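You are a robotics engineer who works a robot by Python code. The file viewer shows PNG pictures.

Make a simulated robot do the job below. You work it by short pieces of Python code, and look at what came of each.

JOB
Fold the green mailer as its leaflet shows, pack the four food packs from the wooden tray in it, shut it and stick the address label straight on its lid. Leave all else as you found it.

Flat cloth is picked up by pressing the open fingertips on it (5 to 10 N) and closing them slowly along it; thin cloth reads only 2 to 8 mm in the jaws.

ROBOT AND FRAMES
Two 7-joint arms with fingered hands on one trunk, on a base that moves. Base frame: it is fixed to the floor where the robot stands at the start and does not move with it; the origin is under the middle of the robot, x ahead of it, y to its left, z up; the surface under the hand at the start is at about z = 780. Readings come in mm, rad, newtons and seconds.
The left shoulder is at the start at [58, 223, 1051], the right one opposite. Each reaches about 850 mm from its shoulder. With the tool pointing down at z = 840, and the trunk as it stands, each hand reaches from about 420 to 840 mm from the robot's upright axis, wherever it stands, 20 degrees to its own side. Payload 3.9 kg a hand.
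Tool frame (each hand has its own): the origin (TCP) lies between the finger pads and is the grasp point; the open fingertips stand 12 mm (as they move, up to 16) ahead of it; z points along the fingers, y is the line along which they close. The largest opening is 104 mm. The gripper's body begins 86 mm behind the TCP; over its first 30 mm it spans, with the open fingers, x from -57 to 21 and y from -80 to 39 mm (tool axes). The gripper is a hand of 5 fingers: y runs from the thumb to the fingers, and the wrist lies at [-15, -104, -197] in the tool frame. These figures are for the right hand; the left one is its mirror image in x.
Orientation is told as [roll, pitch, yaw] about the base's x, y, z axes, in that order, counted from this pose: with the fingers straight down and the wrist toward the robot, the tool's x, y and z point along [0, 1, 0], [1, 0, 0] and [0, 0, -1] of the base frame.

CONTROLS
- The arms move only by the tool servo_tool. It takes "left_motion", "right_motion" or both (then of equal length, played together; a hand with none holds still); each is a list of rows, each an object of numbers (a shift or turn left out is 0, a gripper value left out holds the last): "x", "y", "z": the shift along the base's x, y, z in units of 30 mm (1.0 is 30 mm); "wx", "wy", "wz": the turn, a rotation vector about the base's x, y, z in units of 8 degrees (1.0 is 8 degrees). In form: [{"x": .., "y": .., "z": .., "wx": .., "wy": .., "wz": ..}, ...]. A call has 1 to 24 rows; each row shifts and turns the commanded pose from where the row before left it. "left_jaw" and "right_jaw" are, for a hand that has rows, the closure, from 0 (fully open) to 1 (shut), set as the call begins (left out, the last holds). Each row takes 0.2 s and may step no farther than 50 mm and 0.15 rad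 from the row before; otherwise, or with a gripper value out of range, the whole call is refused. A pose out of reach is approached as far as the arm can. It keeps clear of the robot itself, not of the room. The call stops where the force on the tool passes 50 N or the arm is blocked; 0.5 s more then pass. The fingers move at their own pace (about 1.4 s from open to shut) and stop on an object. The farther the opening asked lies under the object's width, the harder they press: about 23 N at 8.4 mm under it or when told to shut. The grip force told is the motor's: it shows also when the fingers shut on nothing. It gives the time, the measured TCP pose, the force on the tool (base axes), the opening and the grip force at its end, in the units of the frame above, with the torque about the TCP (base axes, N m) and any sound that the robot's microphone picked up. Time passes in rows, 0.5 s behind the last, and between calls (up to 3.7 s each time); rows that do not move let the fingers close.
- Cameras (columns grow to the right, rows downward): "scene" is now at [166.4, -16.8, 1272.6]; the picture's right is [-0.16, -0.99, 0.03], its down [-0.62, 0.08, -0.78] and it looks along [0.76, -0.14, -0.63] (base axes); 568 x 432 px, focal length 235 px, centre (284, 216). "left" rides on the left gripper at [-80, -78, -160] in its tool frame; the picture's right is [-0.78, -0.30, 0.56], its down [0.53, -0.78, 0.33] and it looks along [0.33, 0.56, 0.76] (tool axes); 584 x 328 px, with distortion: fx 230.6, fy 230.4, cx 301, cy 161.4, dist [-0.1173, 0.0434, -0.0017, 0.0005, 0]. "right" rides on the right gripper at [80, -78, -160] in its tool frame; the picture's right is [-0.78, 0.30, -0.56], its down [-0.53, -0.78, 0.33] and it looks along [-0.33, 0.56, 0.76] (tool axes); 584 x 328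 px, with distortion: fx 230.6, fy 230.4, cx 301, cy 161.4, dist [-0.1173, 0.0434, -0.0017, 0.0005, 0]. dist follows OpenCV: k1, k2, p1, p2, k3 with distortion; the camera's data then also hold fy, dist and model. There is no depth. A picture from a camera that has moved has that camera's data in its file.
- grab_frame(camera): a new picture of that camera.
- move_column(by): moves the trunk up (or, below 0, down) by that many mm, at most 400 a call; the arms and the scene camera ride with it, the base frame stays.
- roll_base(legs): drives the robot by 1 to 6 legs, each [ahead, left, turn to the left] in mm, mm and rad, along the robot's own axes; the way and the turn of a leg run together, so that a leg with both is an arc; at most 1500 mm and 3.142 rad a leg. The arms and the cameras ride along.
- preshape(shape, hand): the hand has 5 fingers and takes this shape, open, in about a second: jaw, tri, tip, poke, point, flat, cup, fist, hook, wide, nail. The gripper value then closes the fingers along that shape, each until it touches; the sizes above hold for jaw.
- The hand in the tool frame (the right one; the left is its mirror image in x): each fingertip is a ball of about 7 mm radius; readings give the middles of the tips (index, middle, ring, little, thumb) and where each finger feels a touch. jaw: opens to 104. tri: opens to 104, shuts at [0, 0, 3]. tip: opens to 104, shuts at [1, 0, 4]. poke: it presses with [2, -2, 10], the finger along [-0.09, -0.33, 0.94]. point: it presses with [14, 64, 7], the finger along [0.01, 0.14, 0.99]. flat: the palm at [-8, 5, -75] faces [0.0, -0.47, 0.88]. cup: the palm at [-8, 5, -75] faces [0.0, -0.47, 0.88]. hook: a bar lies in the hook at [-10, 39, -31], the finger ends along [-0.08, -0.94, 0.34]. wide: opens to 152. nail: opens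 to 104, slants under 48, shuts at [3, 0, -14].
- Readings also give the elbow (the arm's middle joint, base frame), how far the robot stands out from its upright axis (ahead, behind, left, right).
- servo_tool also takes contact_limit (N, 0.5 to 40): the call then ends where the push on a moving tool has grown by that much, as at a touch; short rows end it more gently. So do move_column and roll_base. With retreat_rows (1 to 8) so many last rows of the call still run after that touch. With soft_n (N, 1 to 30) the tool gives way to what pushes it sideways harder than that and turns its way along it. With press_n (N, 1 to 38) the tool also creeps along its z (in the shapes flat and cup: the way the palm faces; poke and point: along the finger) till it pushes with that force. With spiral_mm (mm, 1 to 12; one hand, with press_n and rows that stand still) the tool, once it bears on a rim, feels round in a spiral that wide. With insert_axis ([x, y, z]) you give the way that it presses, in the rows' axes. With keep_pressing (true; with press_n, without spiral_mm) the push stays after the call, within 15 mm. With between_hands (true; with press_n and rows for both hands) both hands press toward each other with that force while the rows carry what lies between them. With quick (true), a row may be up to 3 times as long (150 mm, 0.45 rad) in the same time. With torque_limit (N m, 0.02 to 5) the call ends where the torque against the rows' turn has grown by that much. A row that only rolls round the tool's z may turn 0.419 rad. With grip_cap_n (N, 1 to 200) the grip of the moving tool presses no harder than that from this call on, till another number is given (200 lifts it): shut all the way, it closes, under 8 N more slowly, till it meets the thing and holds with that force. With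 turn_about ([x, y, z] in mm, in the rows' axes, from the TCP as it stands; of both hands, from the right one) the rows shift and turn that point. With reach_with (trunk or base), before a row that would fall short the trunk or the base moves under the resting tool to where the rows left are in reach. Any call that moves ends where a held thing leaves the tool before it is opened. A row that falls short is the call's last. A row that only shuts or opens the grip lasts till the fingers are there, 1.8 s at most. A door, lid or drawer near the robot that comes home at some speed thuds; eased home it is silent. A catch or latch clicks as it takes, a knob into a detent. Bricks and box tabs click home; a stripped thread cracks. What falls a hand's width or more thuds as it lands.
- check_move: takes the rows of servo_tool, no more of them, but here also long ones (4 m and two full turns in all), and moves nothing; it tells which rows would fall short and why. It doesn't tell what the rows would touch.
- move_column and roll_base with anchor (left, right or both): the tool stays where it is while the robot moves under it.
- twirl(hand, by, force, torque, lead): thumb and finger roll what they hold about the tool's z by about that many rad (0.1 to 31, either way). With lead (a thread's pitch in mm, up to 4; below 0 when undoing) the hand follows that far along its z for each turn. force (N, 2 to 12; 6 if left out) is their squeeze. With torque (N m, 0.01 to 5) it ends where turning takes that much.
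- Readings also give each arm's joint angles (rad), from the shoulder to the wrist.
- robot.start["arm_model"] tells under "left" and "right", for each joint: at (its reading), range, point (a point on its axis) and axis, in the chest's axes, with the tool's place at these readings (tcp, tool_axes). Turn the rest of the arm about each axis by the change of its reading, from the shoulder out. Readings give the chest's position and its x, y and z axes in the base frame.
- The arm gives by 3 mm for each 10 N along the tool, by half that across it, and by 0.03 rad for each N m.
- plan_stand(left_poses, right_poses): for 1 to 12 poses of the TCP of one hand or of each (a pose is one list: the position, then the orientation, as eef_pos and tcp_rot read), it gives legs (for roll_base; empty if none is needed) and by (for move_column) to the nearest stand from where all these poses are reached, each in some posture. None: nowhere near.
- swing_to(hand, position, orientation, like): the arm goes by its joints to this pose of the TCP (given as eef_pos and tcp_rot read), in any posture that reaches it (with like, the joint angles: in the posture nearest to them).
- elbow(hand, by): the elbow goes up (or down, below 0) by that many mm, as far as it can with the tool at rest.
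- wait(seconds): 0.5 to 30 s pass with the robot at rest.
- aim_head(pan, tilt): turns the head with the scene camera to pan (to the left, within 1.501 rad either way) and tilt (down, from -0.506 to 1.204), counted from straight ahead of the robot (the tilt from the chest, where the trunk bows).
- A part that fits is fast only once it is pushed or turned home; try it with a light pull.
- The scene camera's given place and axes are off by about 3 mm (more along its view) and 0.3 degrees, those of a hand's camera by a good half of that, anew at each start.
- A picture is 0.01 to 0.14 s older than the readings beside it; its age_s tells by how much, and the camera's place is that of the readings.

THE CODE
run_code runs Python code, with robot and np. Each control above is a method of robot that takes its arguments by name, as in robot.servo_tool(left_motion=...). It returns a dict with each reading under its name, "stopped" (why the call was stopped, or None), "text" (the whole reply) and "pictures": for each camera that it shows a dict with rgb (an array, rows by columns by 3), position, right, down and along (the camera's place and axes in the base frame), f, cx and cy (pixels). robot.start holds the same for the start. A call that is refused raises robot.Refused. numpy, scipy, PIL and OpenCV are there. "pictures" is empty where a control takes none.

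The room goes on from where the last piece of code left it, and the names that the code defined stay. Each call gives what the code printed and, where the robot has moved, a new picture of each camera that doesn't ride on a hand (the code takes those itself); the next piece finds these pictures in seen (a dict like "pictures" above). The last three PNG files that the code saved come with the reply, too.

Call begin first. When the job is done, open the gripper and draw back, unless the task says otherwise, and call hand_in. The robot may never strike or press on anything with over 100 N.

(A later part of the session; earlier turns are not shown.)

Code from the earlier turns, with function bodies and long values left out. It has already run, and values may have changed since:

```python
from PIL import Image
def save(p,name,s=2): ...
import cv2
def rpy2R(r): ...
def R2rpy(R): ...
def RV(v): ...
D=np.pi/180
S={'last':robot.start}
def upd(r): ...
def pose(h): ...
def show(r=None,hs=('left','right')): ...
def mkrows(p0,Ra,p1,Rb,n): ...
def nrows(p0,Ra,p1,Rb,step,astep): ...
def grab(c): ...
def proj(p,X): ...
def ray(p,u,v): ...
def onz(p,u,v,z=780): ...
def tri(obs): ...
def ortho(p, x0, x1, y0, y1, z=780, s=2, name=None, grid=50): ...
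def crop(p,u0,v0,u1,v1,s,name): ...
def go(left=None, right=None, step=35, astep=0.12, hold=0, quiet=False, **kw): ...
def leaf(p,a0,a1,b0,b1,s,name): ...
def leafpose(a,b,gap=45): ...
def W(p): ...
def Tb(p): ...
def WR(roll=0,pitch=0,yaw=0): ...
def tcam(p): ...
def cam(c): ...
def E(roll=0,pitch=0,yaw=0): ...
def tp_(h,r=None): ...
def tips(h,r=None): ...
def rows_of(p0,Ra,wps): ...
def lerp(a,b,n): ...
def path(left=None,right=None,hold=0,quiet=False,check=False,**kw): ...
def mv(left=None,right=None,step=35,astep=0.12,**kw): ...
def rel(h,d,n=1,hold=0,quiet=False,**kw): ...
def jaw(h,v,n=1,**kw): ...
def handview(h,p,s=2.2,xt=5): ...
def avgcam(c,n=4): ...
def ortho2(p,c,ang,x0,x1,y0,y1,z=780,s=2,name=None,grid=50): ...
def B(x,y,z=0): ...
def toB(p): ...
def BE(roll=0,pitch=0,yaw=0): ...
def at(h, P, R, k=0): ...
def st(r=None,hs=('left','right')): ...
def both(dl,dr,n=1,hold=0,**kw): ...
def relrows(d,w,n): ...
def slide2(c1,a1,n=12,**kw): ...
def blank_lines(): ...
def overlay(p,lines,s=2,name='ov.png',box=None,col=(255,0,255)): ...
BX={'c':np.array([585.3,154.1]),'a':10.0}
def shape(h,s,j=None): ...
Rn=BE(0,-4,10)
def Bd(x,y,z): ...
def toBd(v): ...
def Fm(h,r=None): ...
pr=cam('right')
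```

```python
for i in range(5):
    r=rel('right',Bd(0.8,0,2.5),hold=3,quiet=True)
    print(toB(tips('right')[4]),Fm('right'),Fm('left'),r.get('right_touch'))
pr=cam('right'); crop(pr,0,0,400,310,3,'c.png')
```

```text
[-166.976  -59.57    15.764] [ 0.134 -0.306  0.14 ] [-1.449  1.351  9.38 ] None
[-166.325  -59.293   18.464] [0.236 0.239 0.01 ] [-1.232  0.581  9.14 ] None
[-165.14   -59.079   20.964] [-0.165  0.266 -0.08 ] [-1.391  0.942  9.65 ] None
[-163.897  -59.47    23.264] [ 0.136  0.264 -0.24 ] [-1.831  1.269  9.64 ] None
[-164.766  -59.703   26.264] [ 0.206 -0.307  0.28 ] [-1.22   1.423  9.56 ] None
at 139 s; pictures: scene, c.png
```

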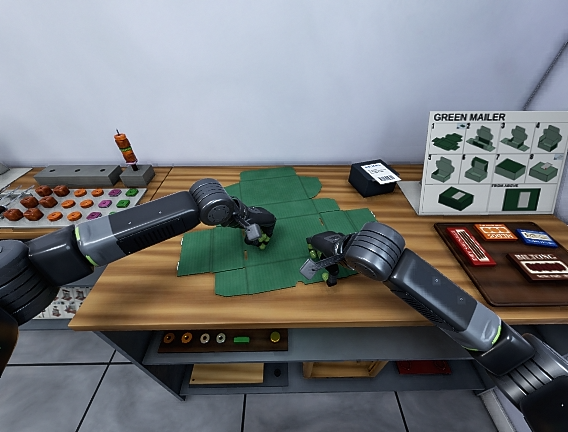

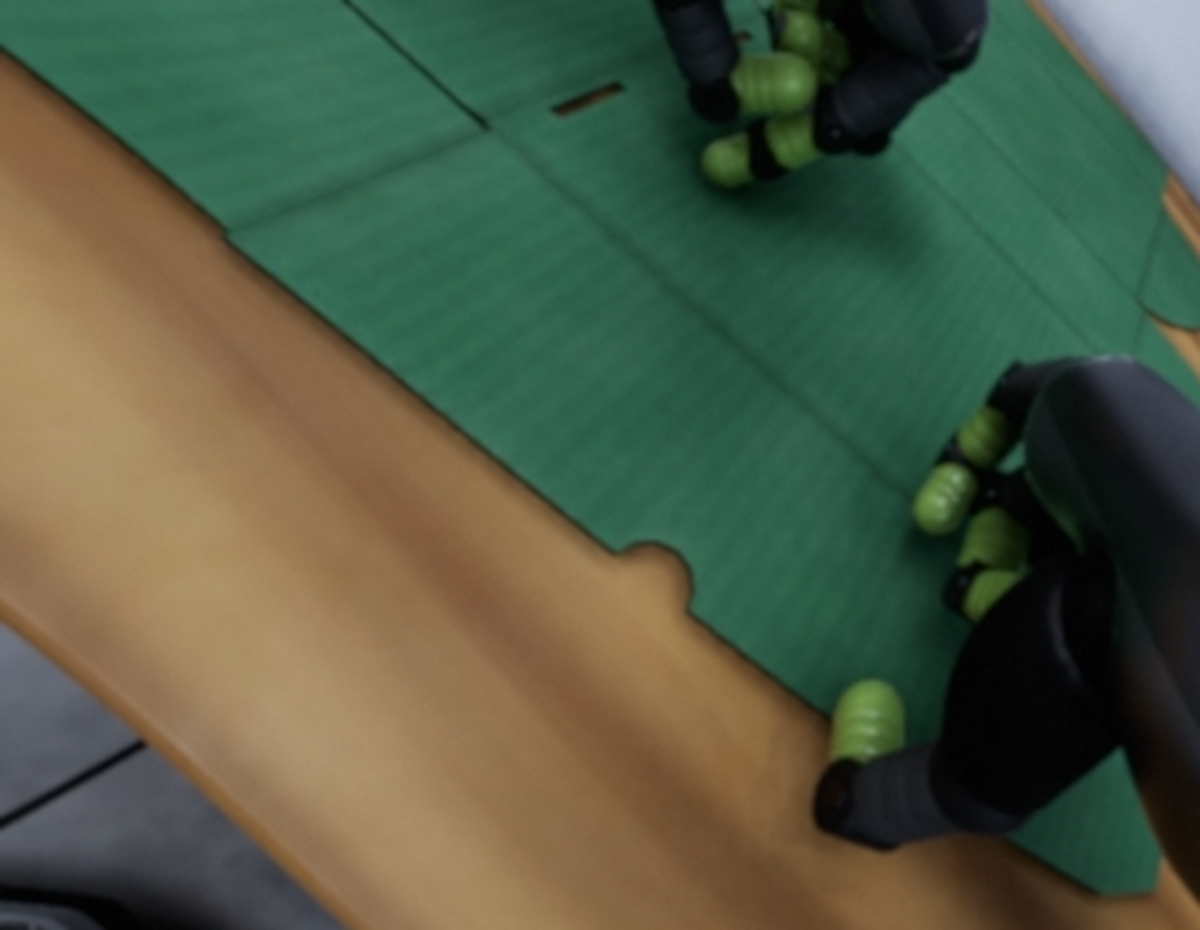

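```python
r=both([0,0,60],[0,0,50],n=3)
CAL=[]
def snap(c): 
    p=cam(c); CAL.append((c,p)); return p
r=mv(left=([450,450,950],E(0,0,-20)),right=([450,-130,950],E(0,0,20)),hold=3,quiet=True)
snap('left');snap('right')
for pan,tilt in [(0,0.55),(0,0.9),(0.3,0.7),(-0.3,0.7)]:
    upd(robot.aim_head(pan=pan,tilt=tilt)); upd(robot.wait(seconds=0.5)); snap('scene')
for (pl_,yl),(pr_,yr) in [(([480,380,870],-10),([480,-60,870],10)),(([600,400,900],-70),([600,-60,900],70)),(([690,330,860],-50),([690,0,860],50)),(([470,300,830],15),([470,0,830],-15))]:
    r=mv(left=(pl_,E(0,0,yl)),right=(pr_,E(0,0,yr)),hold=4,quiet=True)
    snap('left');snap('right')
upd(robot.aim_head(pan=0,tilt=0.7))
def gmask(rgb):
    f=rgb.astype(np.float32); return (f[...,1]-f[...,0])/(f[...,1]+f[...,0]+1)
ims=[cv2.resize(p['rgb'],(400,240)) for c,p in CAL]+[np.zeros((240,400,3),np.uint8)]
Image.fromarray(np.vstack([np.hstack(ims[i:i+3]) for i in range(0,15,3)])).save('all.png')
```

```text
L [545.  216.7 844.8] rpy [  0.1  -0.2 -45.2] F [0.1 0.2 0.7] w 0.1 gf 0.0
R [465.2  76.2 844.9] rpy [ 0.1 -4.1 20. ] F [0.4 0.7 0.5] w 47.1 gf 0.1
at 162 s; pictures: scene, all.png
```

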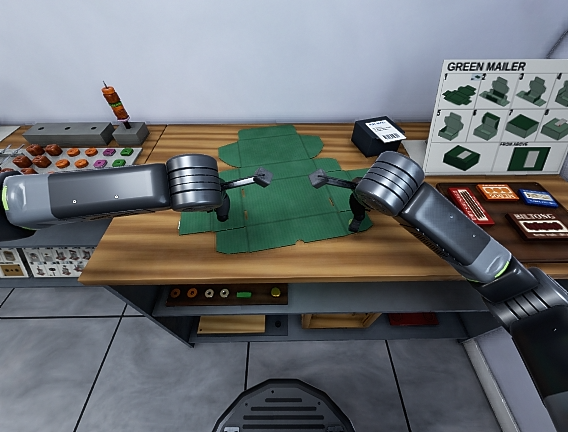

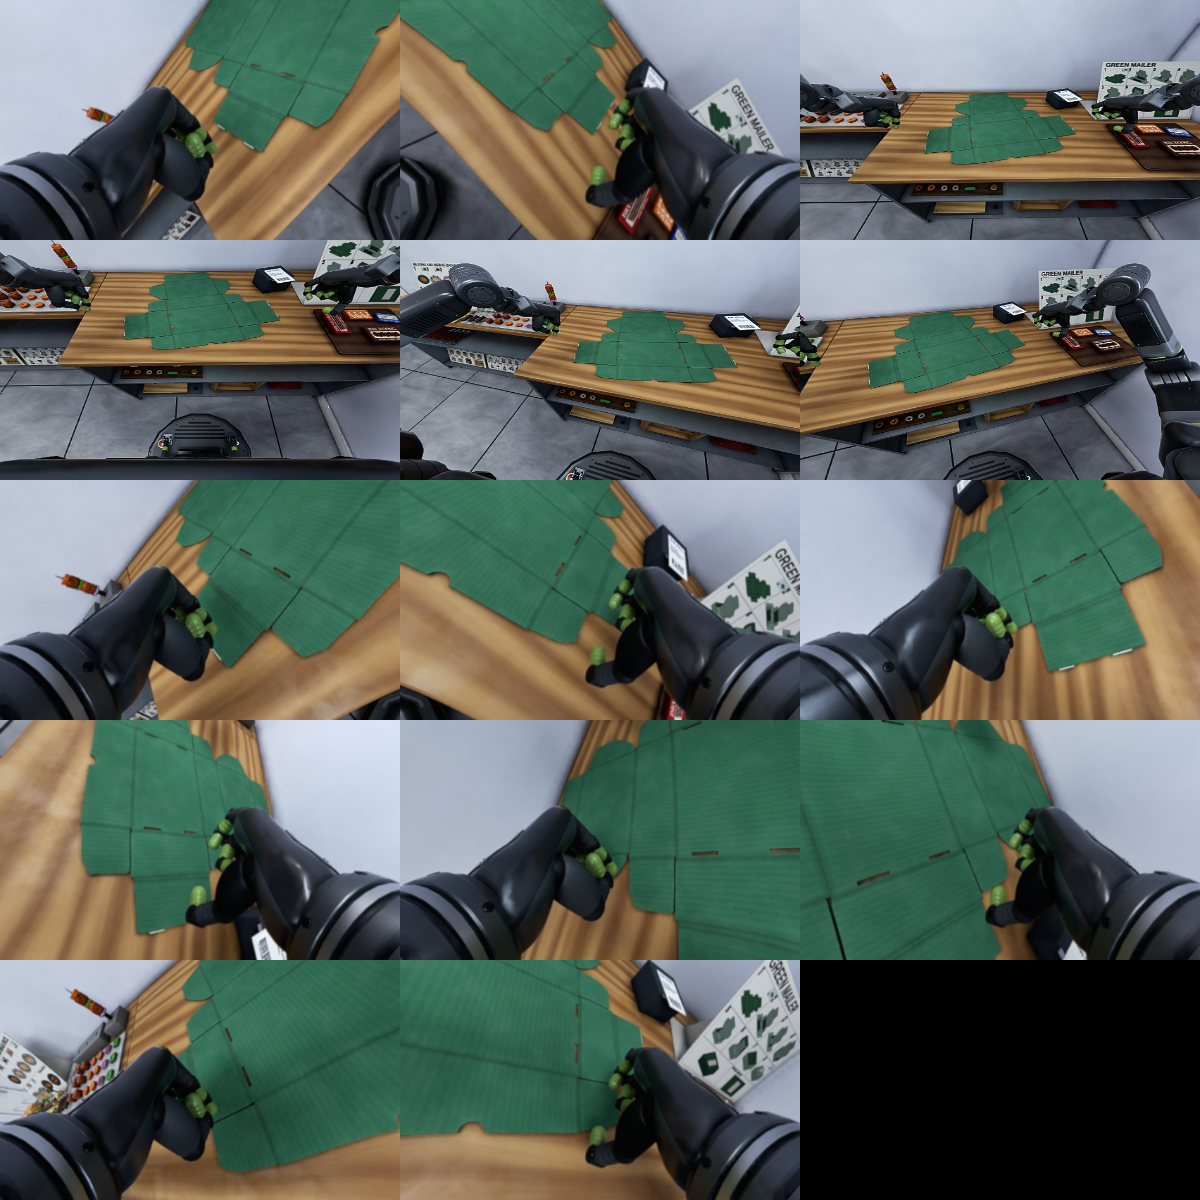

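```python
from scipy.optimize import least_squares
from scipy import ndimage as ndi
def edgepts(p):
    f=cv2.GaussianBlur(p['rgb'].astype(np.float32),(0,0),0.6); R_,G_,B_=f[...,0],f[...,1],f[...,2]
    green=(G_>R_*1.4)&(B_>R_*1.1)&(G_>B_*1.08)&(G_>45); wood=(R_>G_*1.18)&(G_>B_*1.2)&(R_>80)
    ok=ndi.binary_dilation(green,iterations=3)&ndi.binary_dilation(wood,iterations=3)
    g=G_-R_; pts=[]
    a,b=g[:,:-1],g[:,1:]; m=(a*b<0)&ok[:,:-1]; v,u=np.nonzero(m); pts.append(np.c_[u+a[m]/(a[m]-b[m]),v])
    a,b=g[:-1],g[1:]; m=(a*b<0)&ok[:-1]; v,u=np.nonzero(m); pts.append(np.c_[u,v+a[m]/(a[m]-b[m])])
    return np.vstack(pts)
def camdirs(p,uv):
    if 'dist' in p:
        K=np.array([[p['f'],0,p['cx']],[0,p['fy'],p['cy']],[0,0,1.]])
        xy=cv2.undistortPointsIter(uv.reshape(-1,1,2).astype(float),K,np.array(p['dist'],float),None,None,(3,50,1e-8))[:,0]
    else: xy=(uv-[p['cx'],p['cy']])/p['f']
    return np.c_[xy,np.ones(len(xy))]
OB=[]
for c,p in CAL:
    uv=edgepts(p); OB.append((c,p,camdirs(p,uv[::2])))
def fixcam(p,e):
    M=np.c_[p['right'],p['down'],p['along']]; q=dict(p)
    q['position']=p['position']+M@e[:3]; M=M@RV(e[3:6]*D); q['right'],q['down'],q['along']=M.T; return q
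def backp(p,d,z=781):
    w=d@np.c_[p['right'],p['down'],p['along']].T
    return p['position']+w*((z-p['position'][2])/w[:,2])[:,None]
# straight edges (|y| symmetric): kind, index of offset param, range
ED=[('x',-160.5,(20,115)),('y',197,(-135,-90)),('y',197,(90,135)),('y',288,(-22,22)),('x',-76,(215,280)),('x',76,(215,280)),('x',392,(0,85)),('y',110,(328,370)),('y',183,(240,275))]
def resid(x,ret=False,assign=None):
    out=[];asg=[]
    for i,(c,p,d) in enumerate(OB):
        k=['left','right','scene'].index(c)
        X=backp(fixcam(p,x[12+6*k:18+6*k]),d)
        Q=(X[:,:2]-x[:2])@RV([0,0,x[2]*D])[:2,:2]; qx,qy=Q[:,0],np.abs(Q[:,1])
        Rr=np.array([(qx if e[0]=='x' else qy)-(e[1]+x[3+j]) for j,e in enumerate(ED)])
        if assign is None:
            V=np.array([((qy if e[0]=='x' else qx)>e[2][0])&((qy if e[0]=='x' else qx)<e[2][1]) for e in ED])
            A=np.where(V,np.abs(Rr),99); j=A.argmin(0); ok=A.min(0)<thr
            rng=np.linalg.norm(X-p['position'],axis=1); w=1/(rng**2/(p['position'][2]-781)/400)
            asg.append((j,ok,w))
        else: j,ok,w=assign[i]
        out.append((Rr[j,np.arange(len(j))]*w)[ok]*0.25)
    if ret: return asg,out
    pri=np.r_[x[3:12]/3,(x[12:24].reshape(2,6)/[1.5,1.5,1.5,.17,.17,.17]).ravel(),x[24:]/[3,3,5,.3,.3,.3]]
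    return np.concatenate(out+[pri])
x=np.r_[583,156,12,np.zeros(27)]
for thr in (15,10,6,4):
    asg,_=resid(x,True); x=least_squares(lambda x:resid(x,assign=asg),x,loss='soft_l1',f_scale=0.5).x
print(x[:3],[round(e[1]+o,1) for e,o in zip(ED,x[3:12])]); print(x[12:].reshape(3,6))
asg,out=resid(x,True); print([(len(o),round(float(np.mean(o))*4,1),round(float(np.std(o))*4,1)) for o in out])
CE={'left':x[12:18].copy(),'right':x[18:24].copy(),'scene':x[24:30].copy()}
BX={'c':x[:2].copy(),'a':x[2]}
ims=[ortho2(fixcam(CAL[i][1],CE[CAL[i][0]]),BX['c'],BX['a'],-200,200,-310,310,z=781.5,s=1.2) for i in (0,1,3,8,9,10)]
Image.fromarray(np.vstack([np.hstack(ims[i:i+2]) for i in (0,2,4)])).save('all.png')
```

```text
[579.67  153.518  10.615] [np.float64(-157.8), np.float64(195.9), np.float64(196.1), np.float64(285.3), np.float64(-75.4), np.float64(75.6), np.float64(383.7), np.float64(107.9), np.float64(181.6)]
[[ 0.962  0.409  1.741 -0.086  0.124 -0.158]
 [-0.019 -0.889  0.331 -0.167  0.459 -0.336]
 [ 0.716 -0.614  1.733 -0.476  0.145  0.11 ]]
[(177, -0.4, 0.6), (215, 0.4, 0.5), (181, 0.1, 0.3), (184, -0.1, 0.3), (175, -0.0, 0.3), (193, 0.1, 0.3), (218, 0.3, 0.8), (162, 0.4, 0.4), (240, 0.3, 0.5), (229, -0.3, 0.6), (74, -0.3, 0.5), (96, -0.7, 1.0), (157, -0.0, 0.3), (130, -0.6, 0.5)]
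at 162 s; pictures: all.png
```

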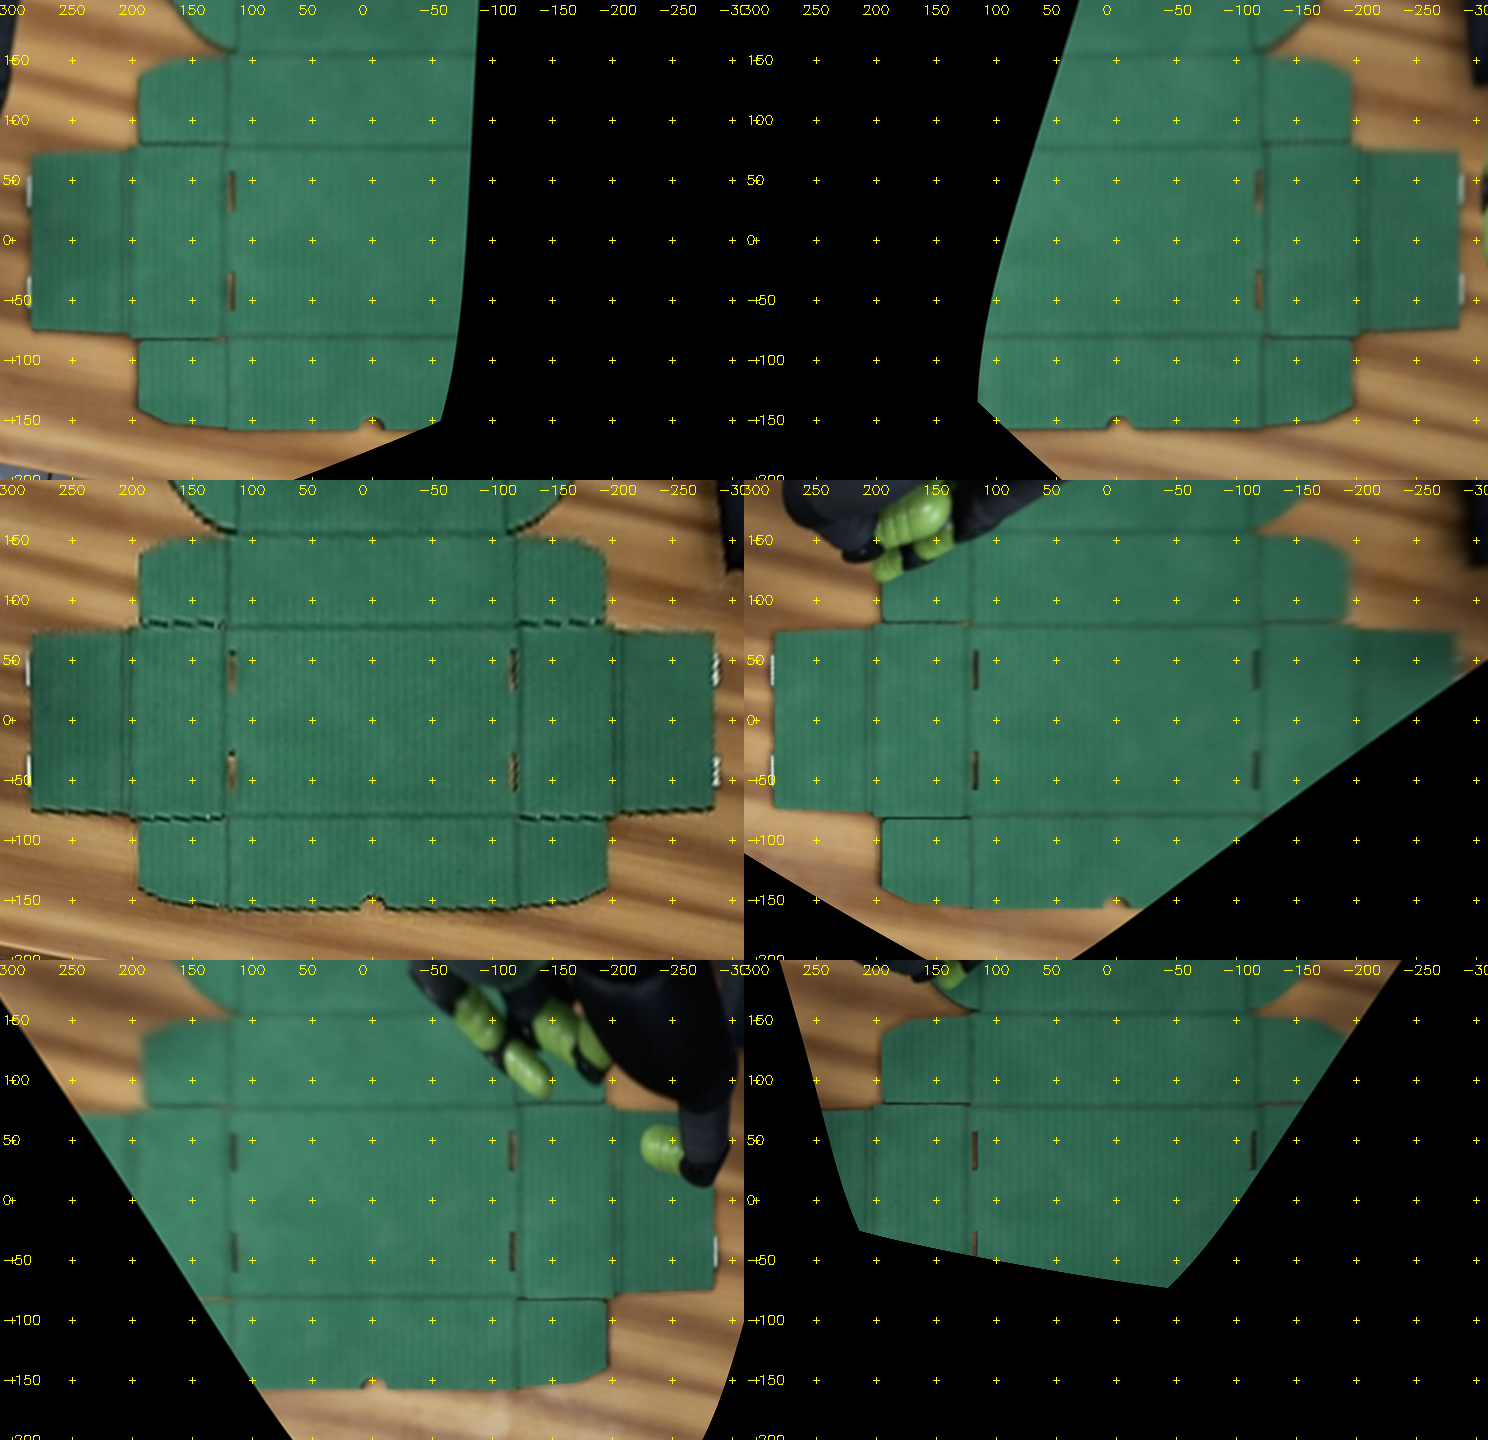

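```python
def cam(c): return fixcam(tcam(grab(c)),CE[c])
def blank_lines():
    L=[]
    def pl(pts): L.append(np.array(pts,float))
    pl([(-79,-124),(79,-124),(79,124),(-79,124),(-79,-124)])
    for s in (1,-1):
        pl([(-79,s*124),(-79,s*202),(-74,s*285),(74,s*285),(79,s*202),(79,s*124)])
        pl([(-82,s*121),(-82,s*196),(-140,s*196),(-153,s*170),(-158,s*121),(-158,0)])
        pl([(82,s*121),(82,s*196),(140,s*196),(153,s*170),(156.5,s*121),(156.5,0)])
    return L
def fitblank(ps,use=(0,1,2,3,4,5),z=781):
    offs=[-157.8,196,196,285.3,-75.5,75.5,383.7,108,181.6]
    X=np.vstack([backp(p,camdirs(p,edgepts(p)),z) for p in ps])
    x=np.r_[BX['c'],BX['a']]
    def res(x,asg=None):
        Q=(X[:,:2]-x[:2])@RV([0,0,x[2]*D])[:2,:2]; qx,qy=Q[:,0],np.abs(Q[:,1])
        Rr=np.array([(qx if ED[j][0]=='x' else qy)-offs[j] for j in use])
        if asg is None:
            V=np.array([((qy if ED[j][0]=='x' else qx)>ED[j][2][0])&((qy if ED[j][0]=='x' else qx)<ED[j][2][1]) for j in use])
            A=np.where(V,np.abs(Rr),99); return A.argmin(0),A.min(0)
        return Rr[asg[0],np.arange(len(asg[0]))][asg[1]]
    for thr in (25,15,8,4,3):
        j,a=res(x); asg=(j,a<thr); x=least_squares(lambda x:res(x,asg),x,loss='soft_l1').x
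    print('fit',x,'n',np.bincount(asg[0][asg[1]]),'rms',np.std(res(x,asg))); return x
Rn=BE(0,-4,8)
r=mv(left=at('left',B(30,-30,60),BE(0,0,-85)),right=at('right',B(-172,-38,50),Rn,4))
r=mv(left=at('left',B(30,-30,15),BE(0,0,-85)),right=at('right',B(-172,-38,13),Rn,4),hold=2)
r=rel('left',[0,0,0],n=10,press_n=14,keep_pressing=True)
r=rel('right',[0,0,0],n=10,press_n=2); print(toB(tips('right')[4]),toB(tips('right')[0]))
pr=cam('right'); overlay(pr,[[B(x,y,2) for x,y in l] for l in blank_lines()[:3]],2);
```

```text
L [614.4 129.1 842.1] rpy [  0.3   0.1 -74.5] F [ 0.6 -0.4 -0.1] w 0.1 gf 0.1
R [448.4  92.7 816.2] rpy [ 0.1 -3.7 18.4] F [ 0.   0.4 -1.3] w 47.1 gf 0.0
L [617.4 130.  799.6] rpy [ -0.5  -0.2 -74.5] F [ 0.2 -0.6 -0.1] w 0.1 gf 0.1
R [448.1  94.1 782.1] rpy [ 0.1 -4.1 18.5] F [ 0.1 -0.1 -0.2] w 47.1 gf 0.1
L [618.2 130.6 793.1] rpy [  0.   -0.9 -74.4] F [ 0.5 -2.4 11.6] w 0.1 gf 0.0
   left_still pressing with : 14
   left_touch : [[-6.2, 0.7, 10.2], None, None, None, None]
R [449.5  94.1 776.4] rpy [ 0.1 -4.1 18.9] F [-0.1 -0.2  0.9] w 46.3 gf 0.0
   left_still pressing with : 14
   left_touch : [[-6.9, -8.1, 7.4], None, None, None, None]
   right_touch : [None, None, None, None, [-1.7, -26.3, -6.5]]
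[-170.665  -37.794    9.066] [-110.444  -29.094   11.989]
at 172 s; pictures: scene, ov.png
```

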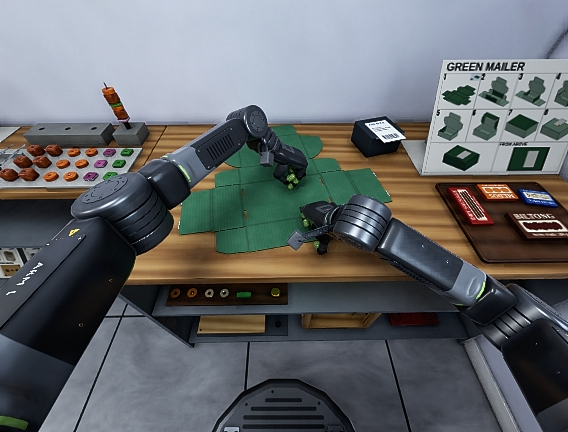

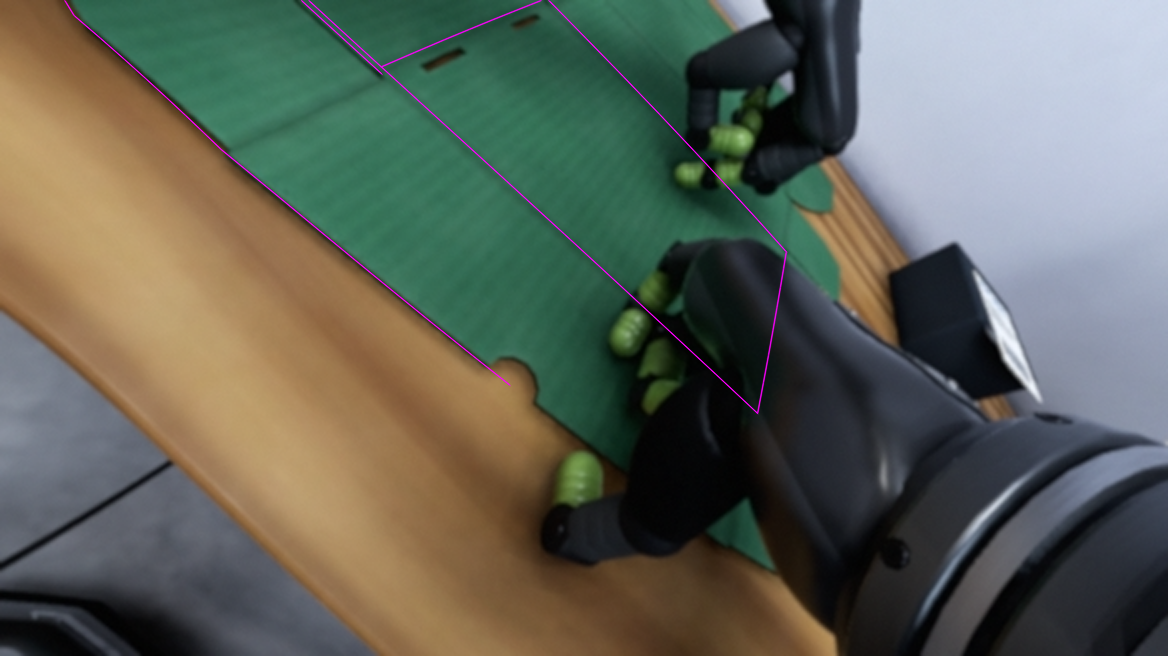

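```python
print(S['last']['left_fingertips'][0],toB(tips('left')[0]))
r=rel('right',Bd(4,0,-0.3),n=2,hold=2,quiet=True); print(Fm('right'))
for i in range(8):
    r=rel('right',Bd(1.5,0,0),hold=3,quiet=True)
    print(toB(tips('right')[4]),Fm('right'),Fm('left'),r.get('right_touch'))
    if Fm('right')[0]<-4.2: break
print('lift')
for i in range(8):
    f=Fm('right')[0]
    r=rel('right',Bd(np.clip((4.5+f)*0.4,-0.5,1.2)+0.03*i,0,1.5),hold=3,quiet=True)
    print(toB(tips('right')[4]),Fm('right'),Fm('left'),r.get('right_touch'))
    if Fm('right')[0]>-0.7: break
pr=cam('right'); crop(pr,0,0,400,310,3,'c.png')
```

```text
[-4.1, -8.3, -1.2] [ 27.579 -17.487  12.846]
[-1.295 -0.064  2.71 ]
[-166.332  -37.663    7.8  ] [-0.718 -0.38   2.05 ] [-0.092 -2.78  13.04 ] [None, None, None, None, [-2.2, -28.9, -6.2]]
[-164.778  -38.09     8.5  ] [-0.897  0.317  2.95 ] [-0.155 -2.776 13.52 ] [None, None, None, None, [-1.8, -25.9, -5.6]]
[-163.43   -36.84     7.547] [-1.78   0.297  4.12 ] [ 0.71  -3.008 13.76 ] [None, None, None, None, [-1.3, -25.8, -6.1]]
[-161.85   -37.364    6.747] [-2.961 -0.45   4.82 ] [ 0.628 -2.812 14.15 ] [None, None, None, None, [-1.4, -25.9, -7.3]]
[-161.095  -37.996    7.303] [-5.865 -1.122  4.96 ] [ 0.13  -2.197 14.32 ] [None, None, None, None, [-0.6, -27.2, -7.2]]
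lift
[-160.31   -36.791    7.69 ] [-5.087 -0.572  0.66 ] [-0.22  -2.441 14.43 ] [None, None, None, None, [-0.6, -26.0, -7.8]]
[-160.557  -36.996    7.99 ] [-4.054  0.509 -0.34 ] [-1.218 -1.933 14.67 ] [None, None, None, None, [0.1, -26.3, -8.0]]
[-163.209  -38.321   10.339] [-5.543 -0.204 -0.85 ] [ 0.336 -2.154 14.78 ] [None, None, None, None, [1.0, -26.3, -7.7]]
[-162.216  -37.822   10.793] [-3.682  0.873 -1.17 ] [-0.409 -1.664 14.72 ] [None, None, None, None, [-0.3, -26.3, -8.1]]
[-162.074  -37.167   13.593] [-2.608  1.231 -1.48 ] [-0.067 -2.195 14.74 ] [None, None, None, None, [0.0, -26.1, -8.6]]
[-162.196  -37.468   13.997] [-3.973  0.478 -1.33 ] [-0.659 -1.738 14.55 ] [None, None, None, None, [-0.3, -27.1, -8.1]]
[-162.189  -38.637   15.749] [-5.005 -0.53  -1.44 ] [-0.071 -1.494 15.09 ] [None, None, None, None, [1.0, -27.0, -7.5]]
[-161.91   -37.649   18.73 ] [-5.258  1.098 -1.57 ] [ 0.874 -2.119 14.91 ] [None, None, None, None, [1.1, -26.6, -7.8]]
at 187 s; pictures: scene, c.png
```

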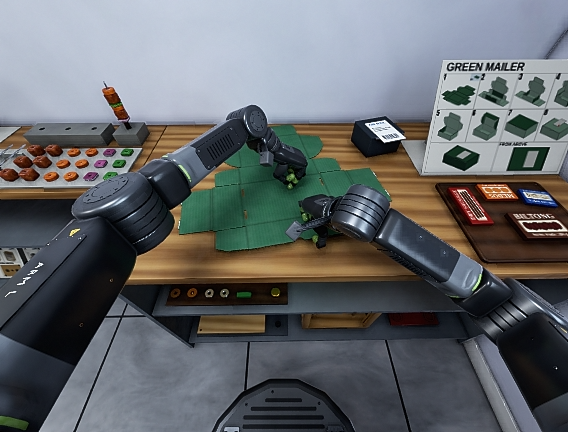

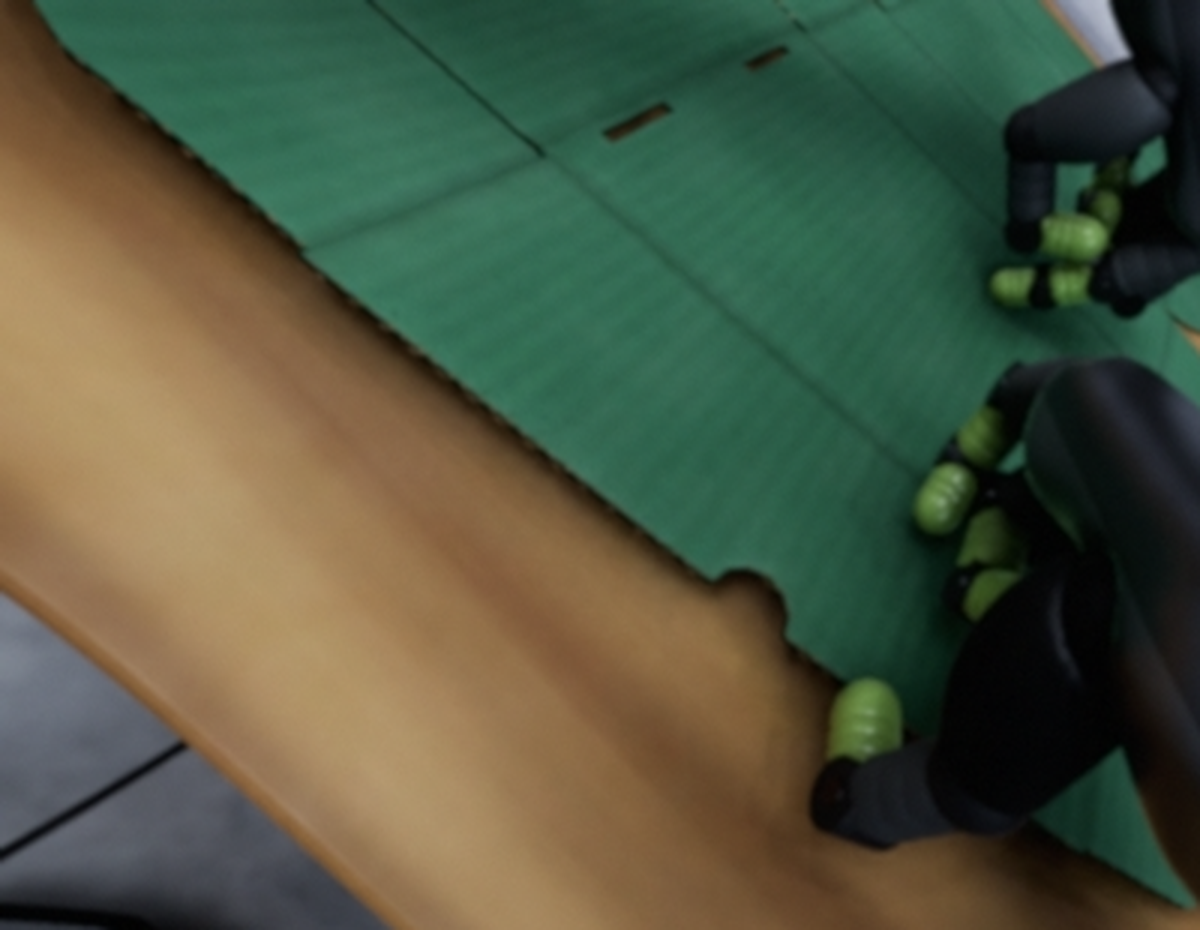

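```python
def nail_arc(h,hinge,out,th_end,dth=3,fr=4.0,k=4,nailoff=(5,-8.5),verbose=True):
    # hinge: box-frame point on crease, out: unit vector (box frame) pointing outward along the flat panel
    out=np.array(out,float); up=np.array([0,0,1.])
    for i in range(40):
        c=toB(tips(h)[k])-out*nailoff[0]+up*nailoff[1]-np.array(hinge,float)
        th=np.arctan2(c[2],c@out); rad=np.hypot(c[2],c@out)
        er=out*np.cos(th)+up*np.sin(th); et=-out*np.sin(th)+up*np.cos(th)
        F=Fm(h); fr_=F@er; ft=-F@et
        if verbose: print('th %.1f r %.1f Fr %.1f Ft %.1f'%(th/D,rad,fr_,ft),S['last'].get(h+'_touch'))
        if th/D>=th_end-dth/2 or (i>0 and np.linalg.norm(F)<0.5): break
        dr=np.clip((fr_-fr)*0.35,-1.2,1.0)
        t2=th+dth*D; d=(out*np.cos(t2)+up*np.sin(t2))*(rad+dr)-er*rad
        r=rel(h,Bd(*d),hold=3,quiet=True)
        if r['stopped']: break
nail_arc('right',(-79,0,1),(-1,0,0),35)
pr=cam('right'); crop(pr,0,0,400,310,3,'c.png')
```

```text
th 6.8 r 78.5 Fr 5.0 Ft 2.2 [None, None, None, None, [1.1, -26.6, -7.8]]
th 9.7 r 78.1 Fr 4.6 Ft 3.0 [None, None, None, None, [0.7, -25.0, -7.8]]
th 13.3 r 77.1 Fr 1.7 Ft 2.8 [None, None, None, None, [0.8, -26.7, -7.3]]
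th 16.1 r 77.1 Fr 3.0 Ft 3.5 [None, None, None, None, [1.5, -25.5, -7.8]]
th 19.0 r 78.2 Fr 3.1 Ft 3.9 [None, None, None, None, [3.2, -26.0, -8.4]]
th 19.8 r 76.4 Fr 4.3 Ft 3.4 [None, None, None, None, [3.1, -26.0, -7.1]]
th 24.7 r 76.0 Fr 3.1 Ft 3.9 [None, None, None, None, [2.1, -25.9, -8.1]]
th 26.7 r 77.2 Fr 3.2 Ft 3.7 [None, None, None, None, [1.0, -27.6, -7.7]]
th 28.9 r 76.4 Fr 3.5 Ft 3.9 [None, None, None, None, [0.9, -27.1, -8.1]]
th 32.6 r 76.1 Fr 3.5 Ft 3.7 [None, None, None, None, [-1.4, -25.4, -7.6]]
th 36.0 r 74.0 Fr 2.2 Ft 3.7 [None, None, None, None, [-1.6, -25.8, -6.6]]
at 198 s; pictures: scene, c.png
```

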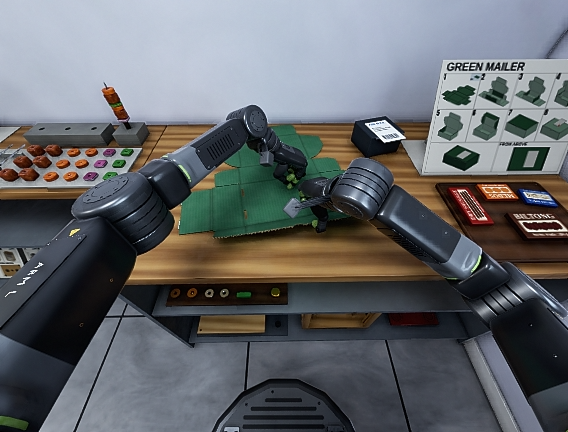

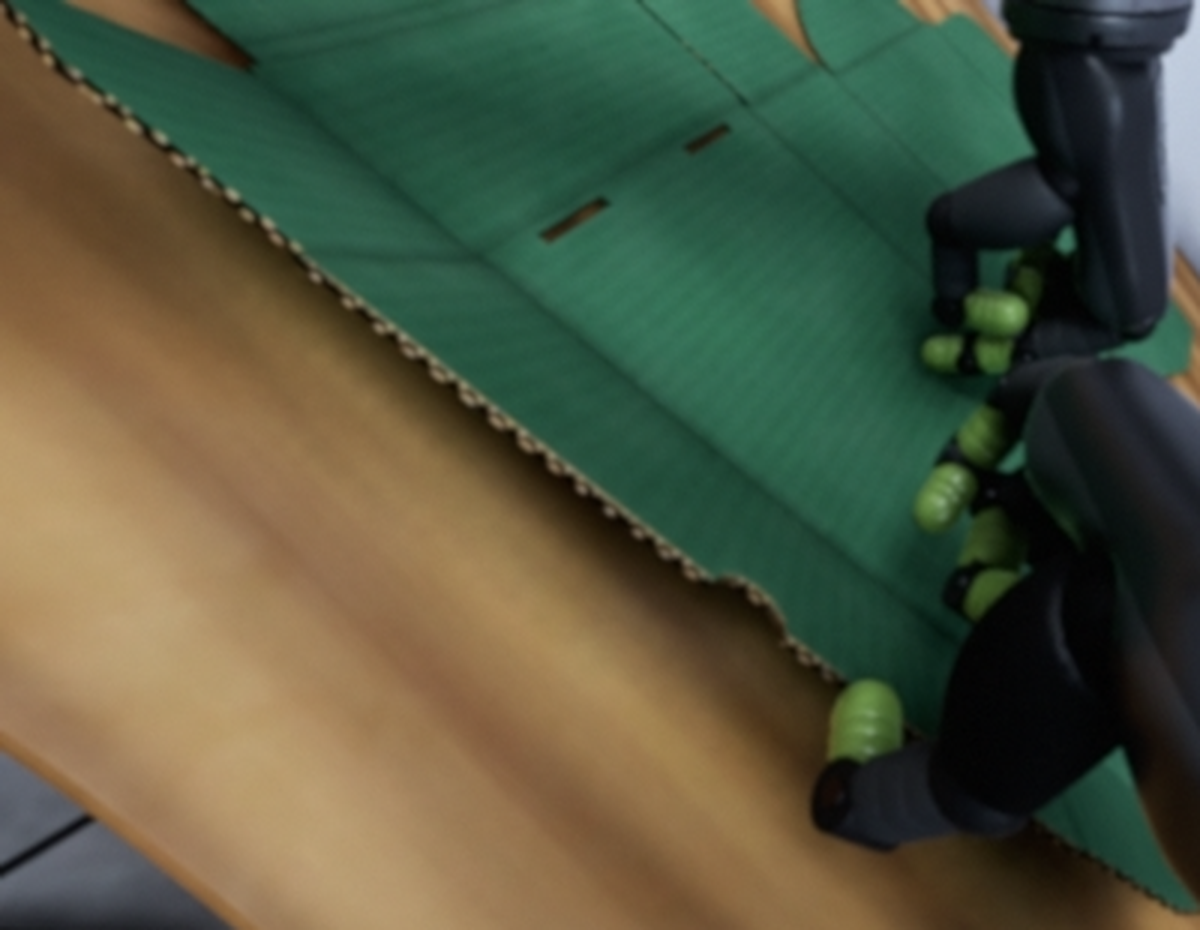

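```python
nail_arc('right',(-79,0,1),(-1,0,0),54,fr=3.0)
print(toB(tips('right')[4]))
for i in range(10):
    c=toB(tips('right')[4])+[5,0,-8.5]-np.array([-79,0,1]); th=np.arctan2(c[2],-c[0]); rad=np.hypot(c[0],c[2])
    t2=th-4*D; d=np.array([-np.cos(t2),0,np.sin(t2)])*(rad+0.8)-np.array([c[0],0,c[2]])
    r=rel('right',Bd(*d),hold=3,quiet=True); print(round(t2/D,1),Fm('right'))
    if np.linalg.norm(Fm('right'))<0.5: break
pr=cam('right'); crop(pr,0,0,400,310,3,'c.png')
```

```text
th 36.0 r 74.0 Fr 2.2 Ft 3.7 [None, None, None, None, [-1.6, -25.8, -6.6]]
th 40.9 r 75.4 Fr 3.0 Ft 4.0 [None, None, None, None, [-2.3, -26.6, -7.1]]
th 43.6 r 75.7 Fr 3.4 Ft 3.5 [None, None, None, None, [-2.5, -26.1, -6.9]]
th 46.3 r 75.4 Fr 3.4 Ft 3.5 [None, None, None, None, [-1.7, -25.0, -7.3]]
th 47.6 r 74.1 Fr 2.4 Ft 3.1 [None, None, None, None, [-0.8, -27.1, -6.9]]
th 52.6 r 75.4 Fr 2.3 Ft 3.4 [None, None, None, None, [-2.4, -26.1, -7.0]]
[-129.742  -36.338   69.433]
48.6 [-0.993  0.21  -1.53 ]
45.7 [-0.369 -0.012 -1.42 ]
41.1 [-0.535 -0.127 -0.19 ]
37.1 [0.232 0.183 0.11 ]
at 209 s; pictures: scene, c.png
```

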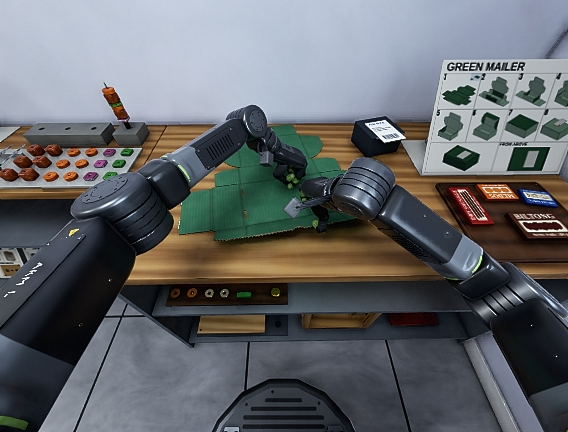

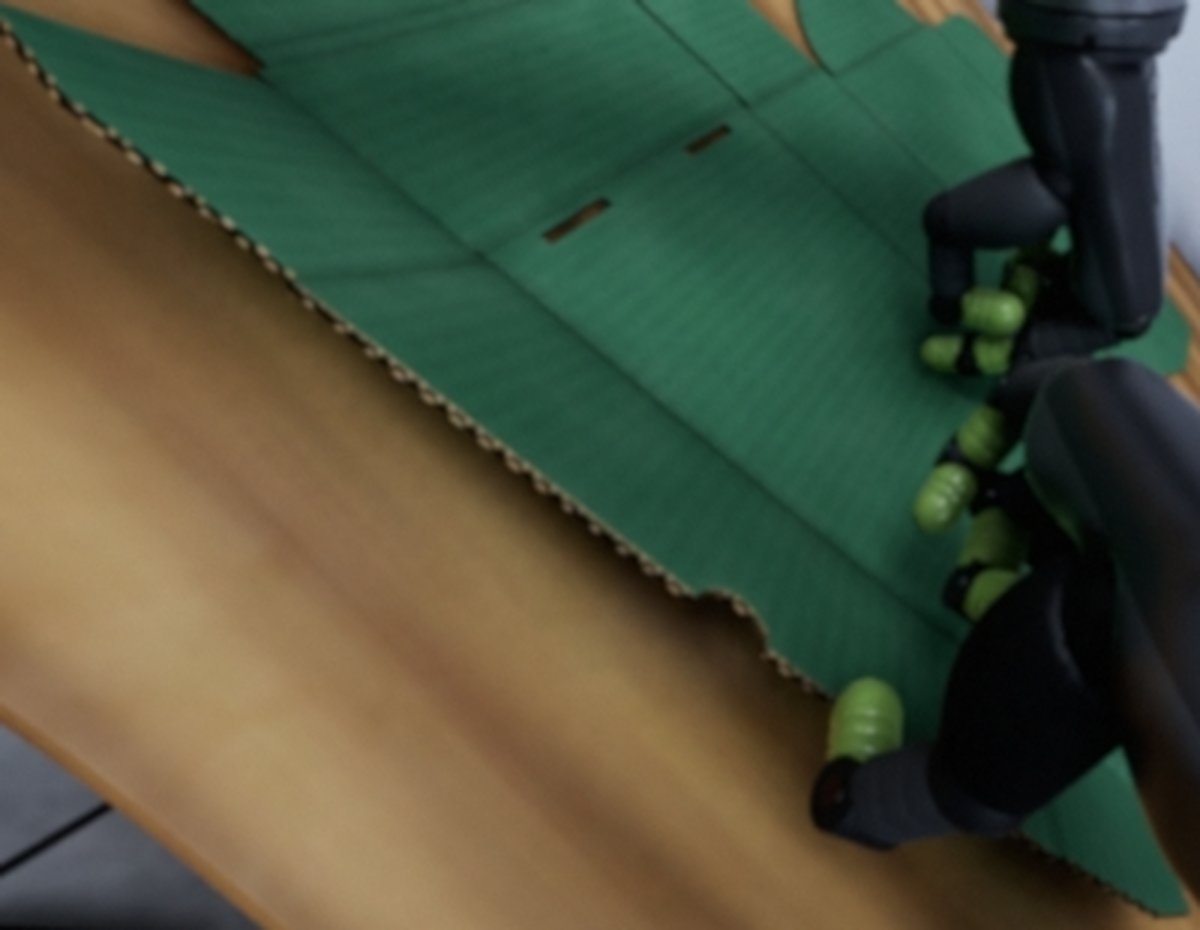

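```python
r=rel('right',Bd(-35,0,5),n=3,quiet=True)
r=rel('right',Bd(0,0,50),n=3,quiet=True)
r=mv(right=(B(-200,-90,90),BE(0,-20,25)),quiet=True)
shape('right','point',0); print(S['last']['right_fingertips'])
Rp=BE(0,-20,25)
r=mv(right=at('right',B(-165,-22,42),Rp,0),hold=2)
def arc_pts(hinge,out,ths,rad,off):
    # fingertip centres at radius rad along the panel, off mm on its outer side
    out=np.array(out,float); up=np.array([0,0,1.]); P=[]
    for th,ra in zip(ths,np.broadcast_to(rad,len(ths))):
        er=out*np.cos(th*D)+up*np.sin(th*D); et=-out*np.sin(th*D)+up*np.cos(th*D)
        P.append(np.array(hinge,float)+er*ra-et*off)
    return P
P=arc_pts((-79,-22,1),(-1,0,0),np.arange(39,76,4),np.linspace(78,62,10),9)
path(right=[at('right',B(*q),Rp,0) for q in P],hold=2); print(toB(tips('right')[0]),S['last']['right_fingertips'][0],Fm('left'))
save(cam('right'),'right.png');save(cam('left'),'left.png')
```

```text
[[14.1, 61.8, -0.1], [-10.4, -7.0, -56.5], [-24.4, -10.6, -62.4], [-37.2, -9.3, -66.3], [17.7, 31.3, -27.4]]
R [384.6  54.7 800.7] rpy [ -0.2 -20.2  35.9] F [-0.1 -0.1 -0.3] w 96.2 gf 0.0
   left_still pressing with : 14
   left_touch : [[-4.9, 1.6, 10.0], None, None, None, None]
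R [440.7  70.3 817.3] rpy [  0.1 -19.9  35.8] F [-3.6 -1.6  0.1] w 0.0 gf 0.1
   left_still pressing with : 14
   left_touch : [[-5.4, 4.0, 9.6], None, None, None, None]
   right_touch : [[10.3, 70.1, 2.7], None, None, None, None]
[-102.3    -18.375   58.274] [13.1, 64.5, 1.1] [-0.773  4.22  16.7  ]
at 221 s; pictures: scene, right.png, left.png
```

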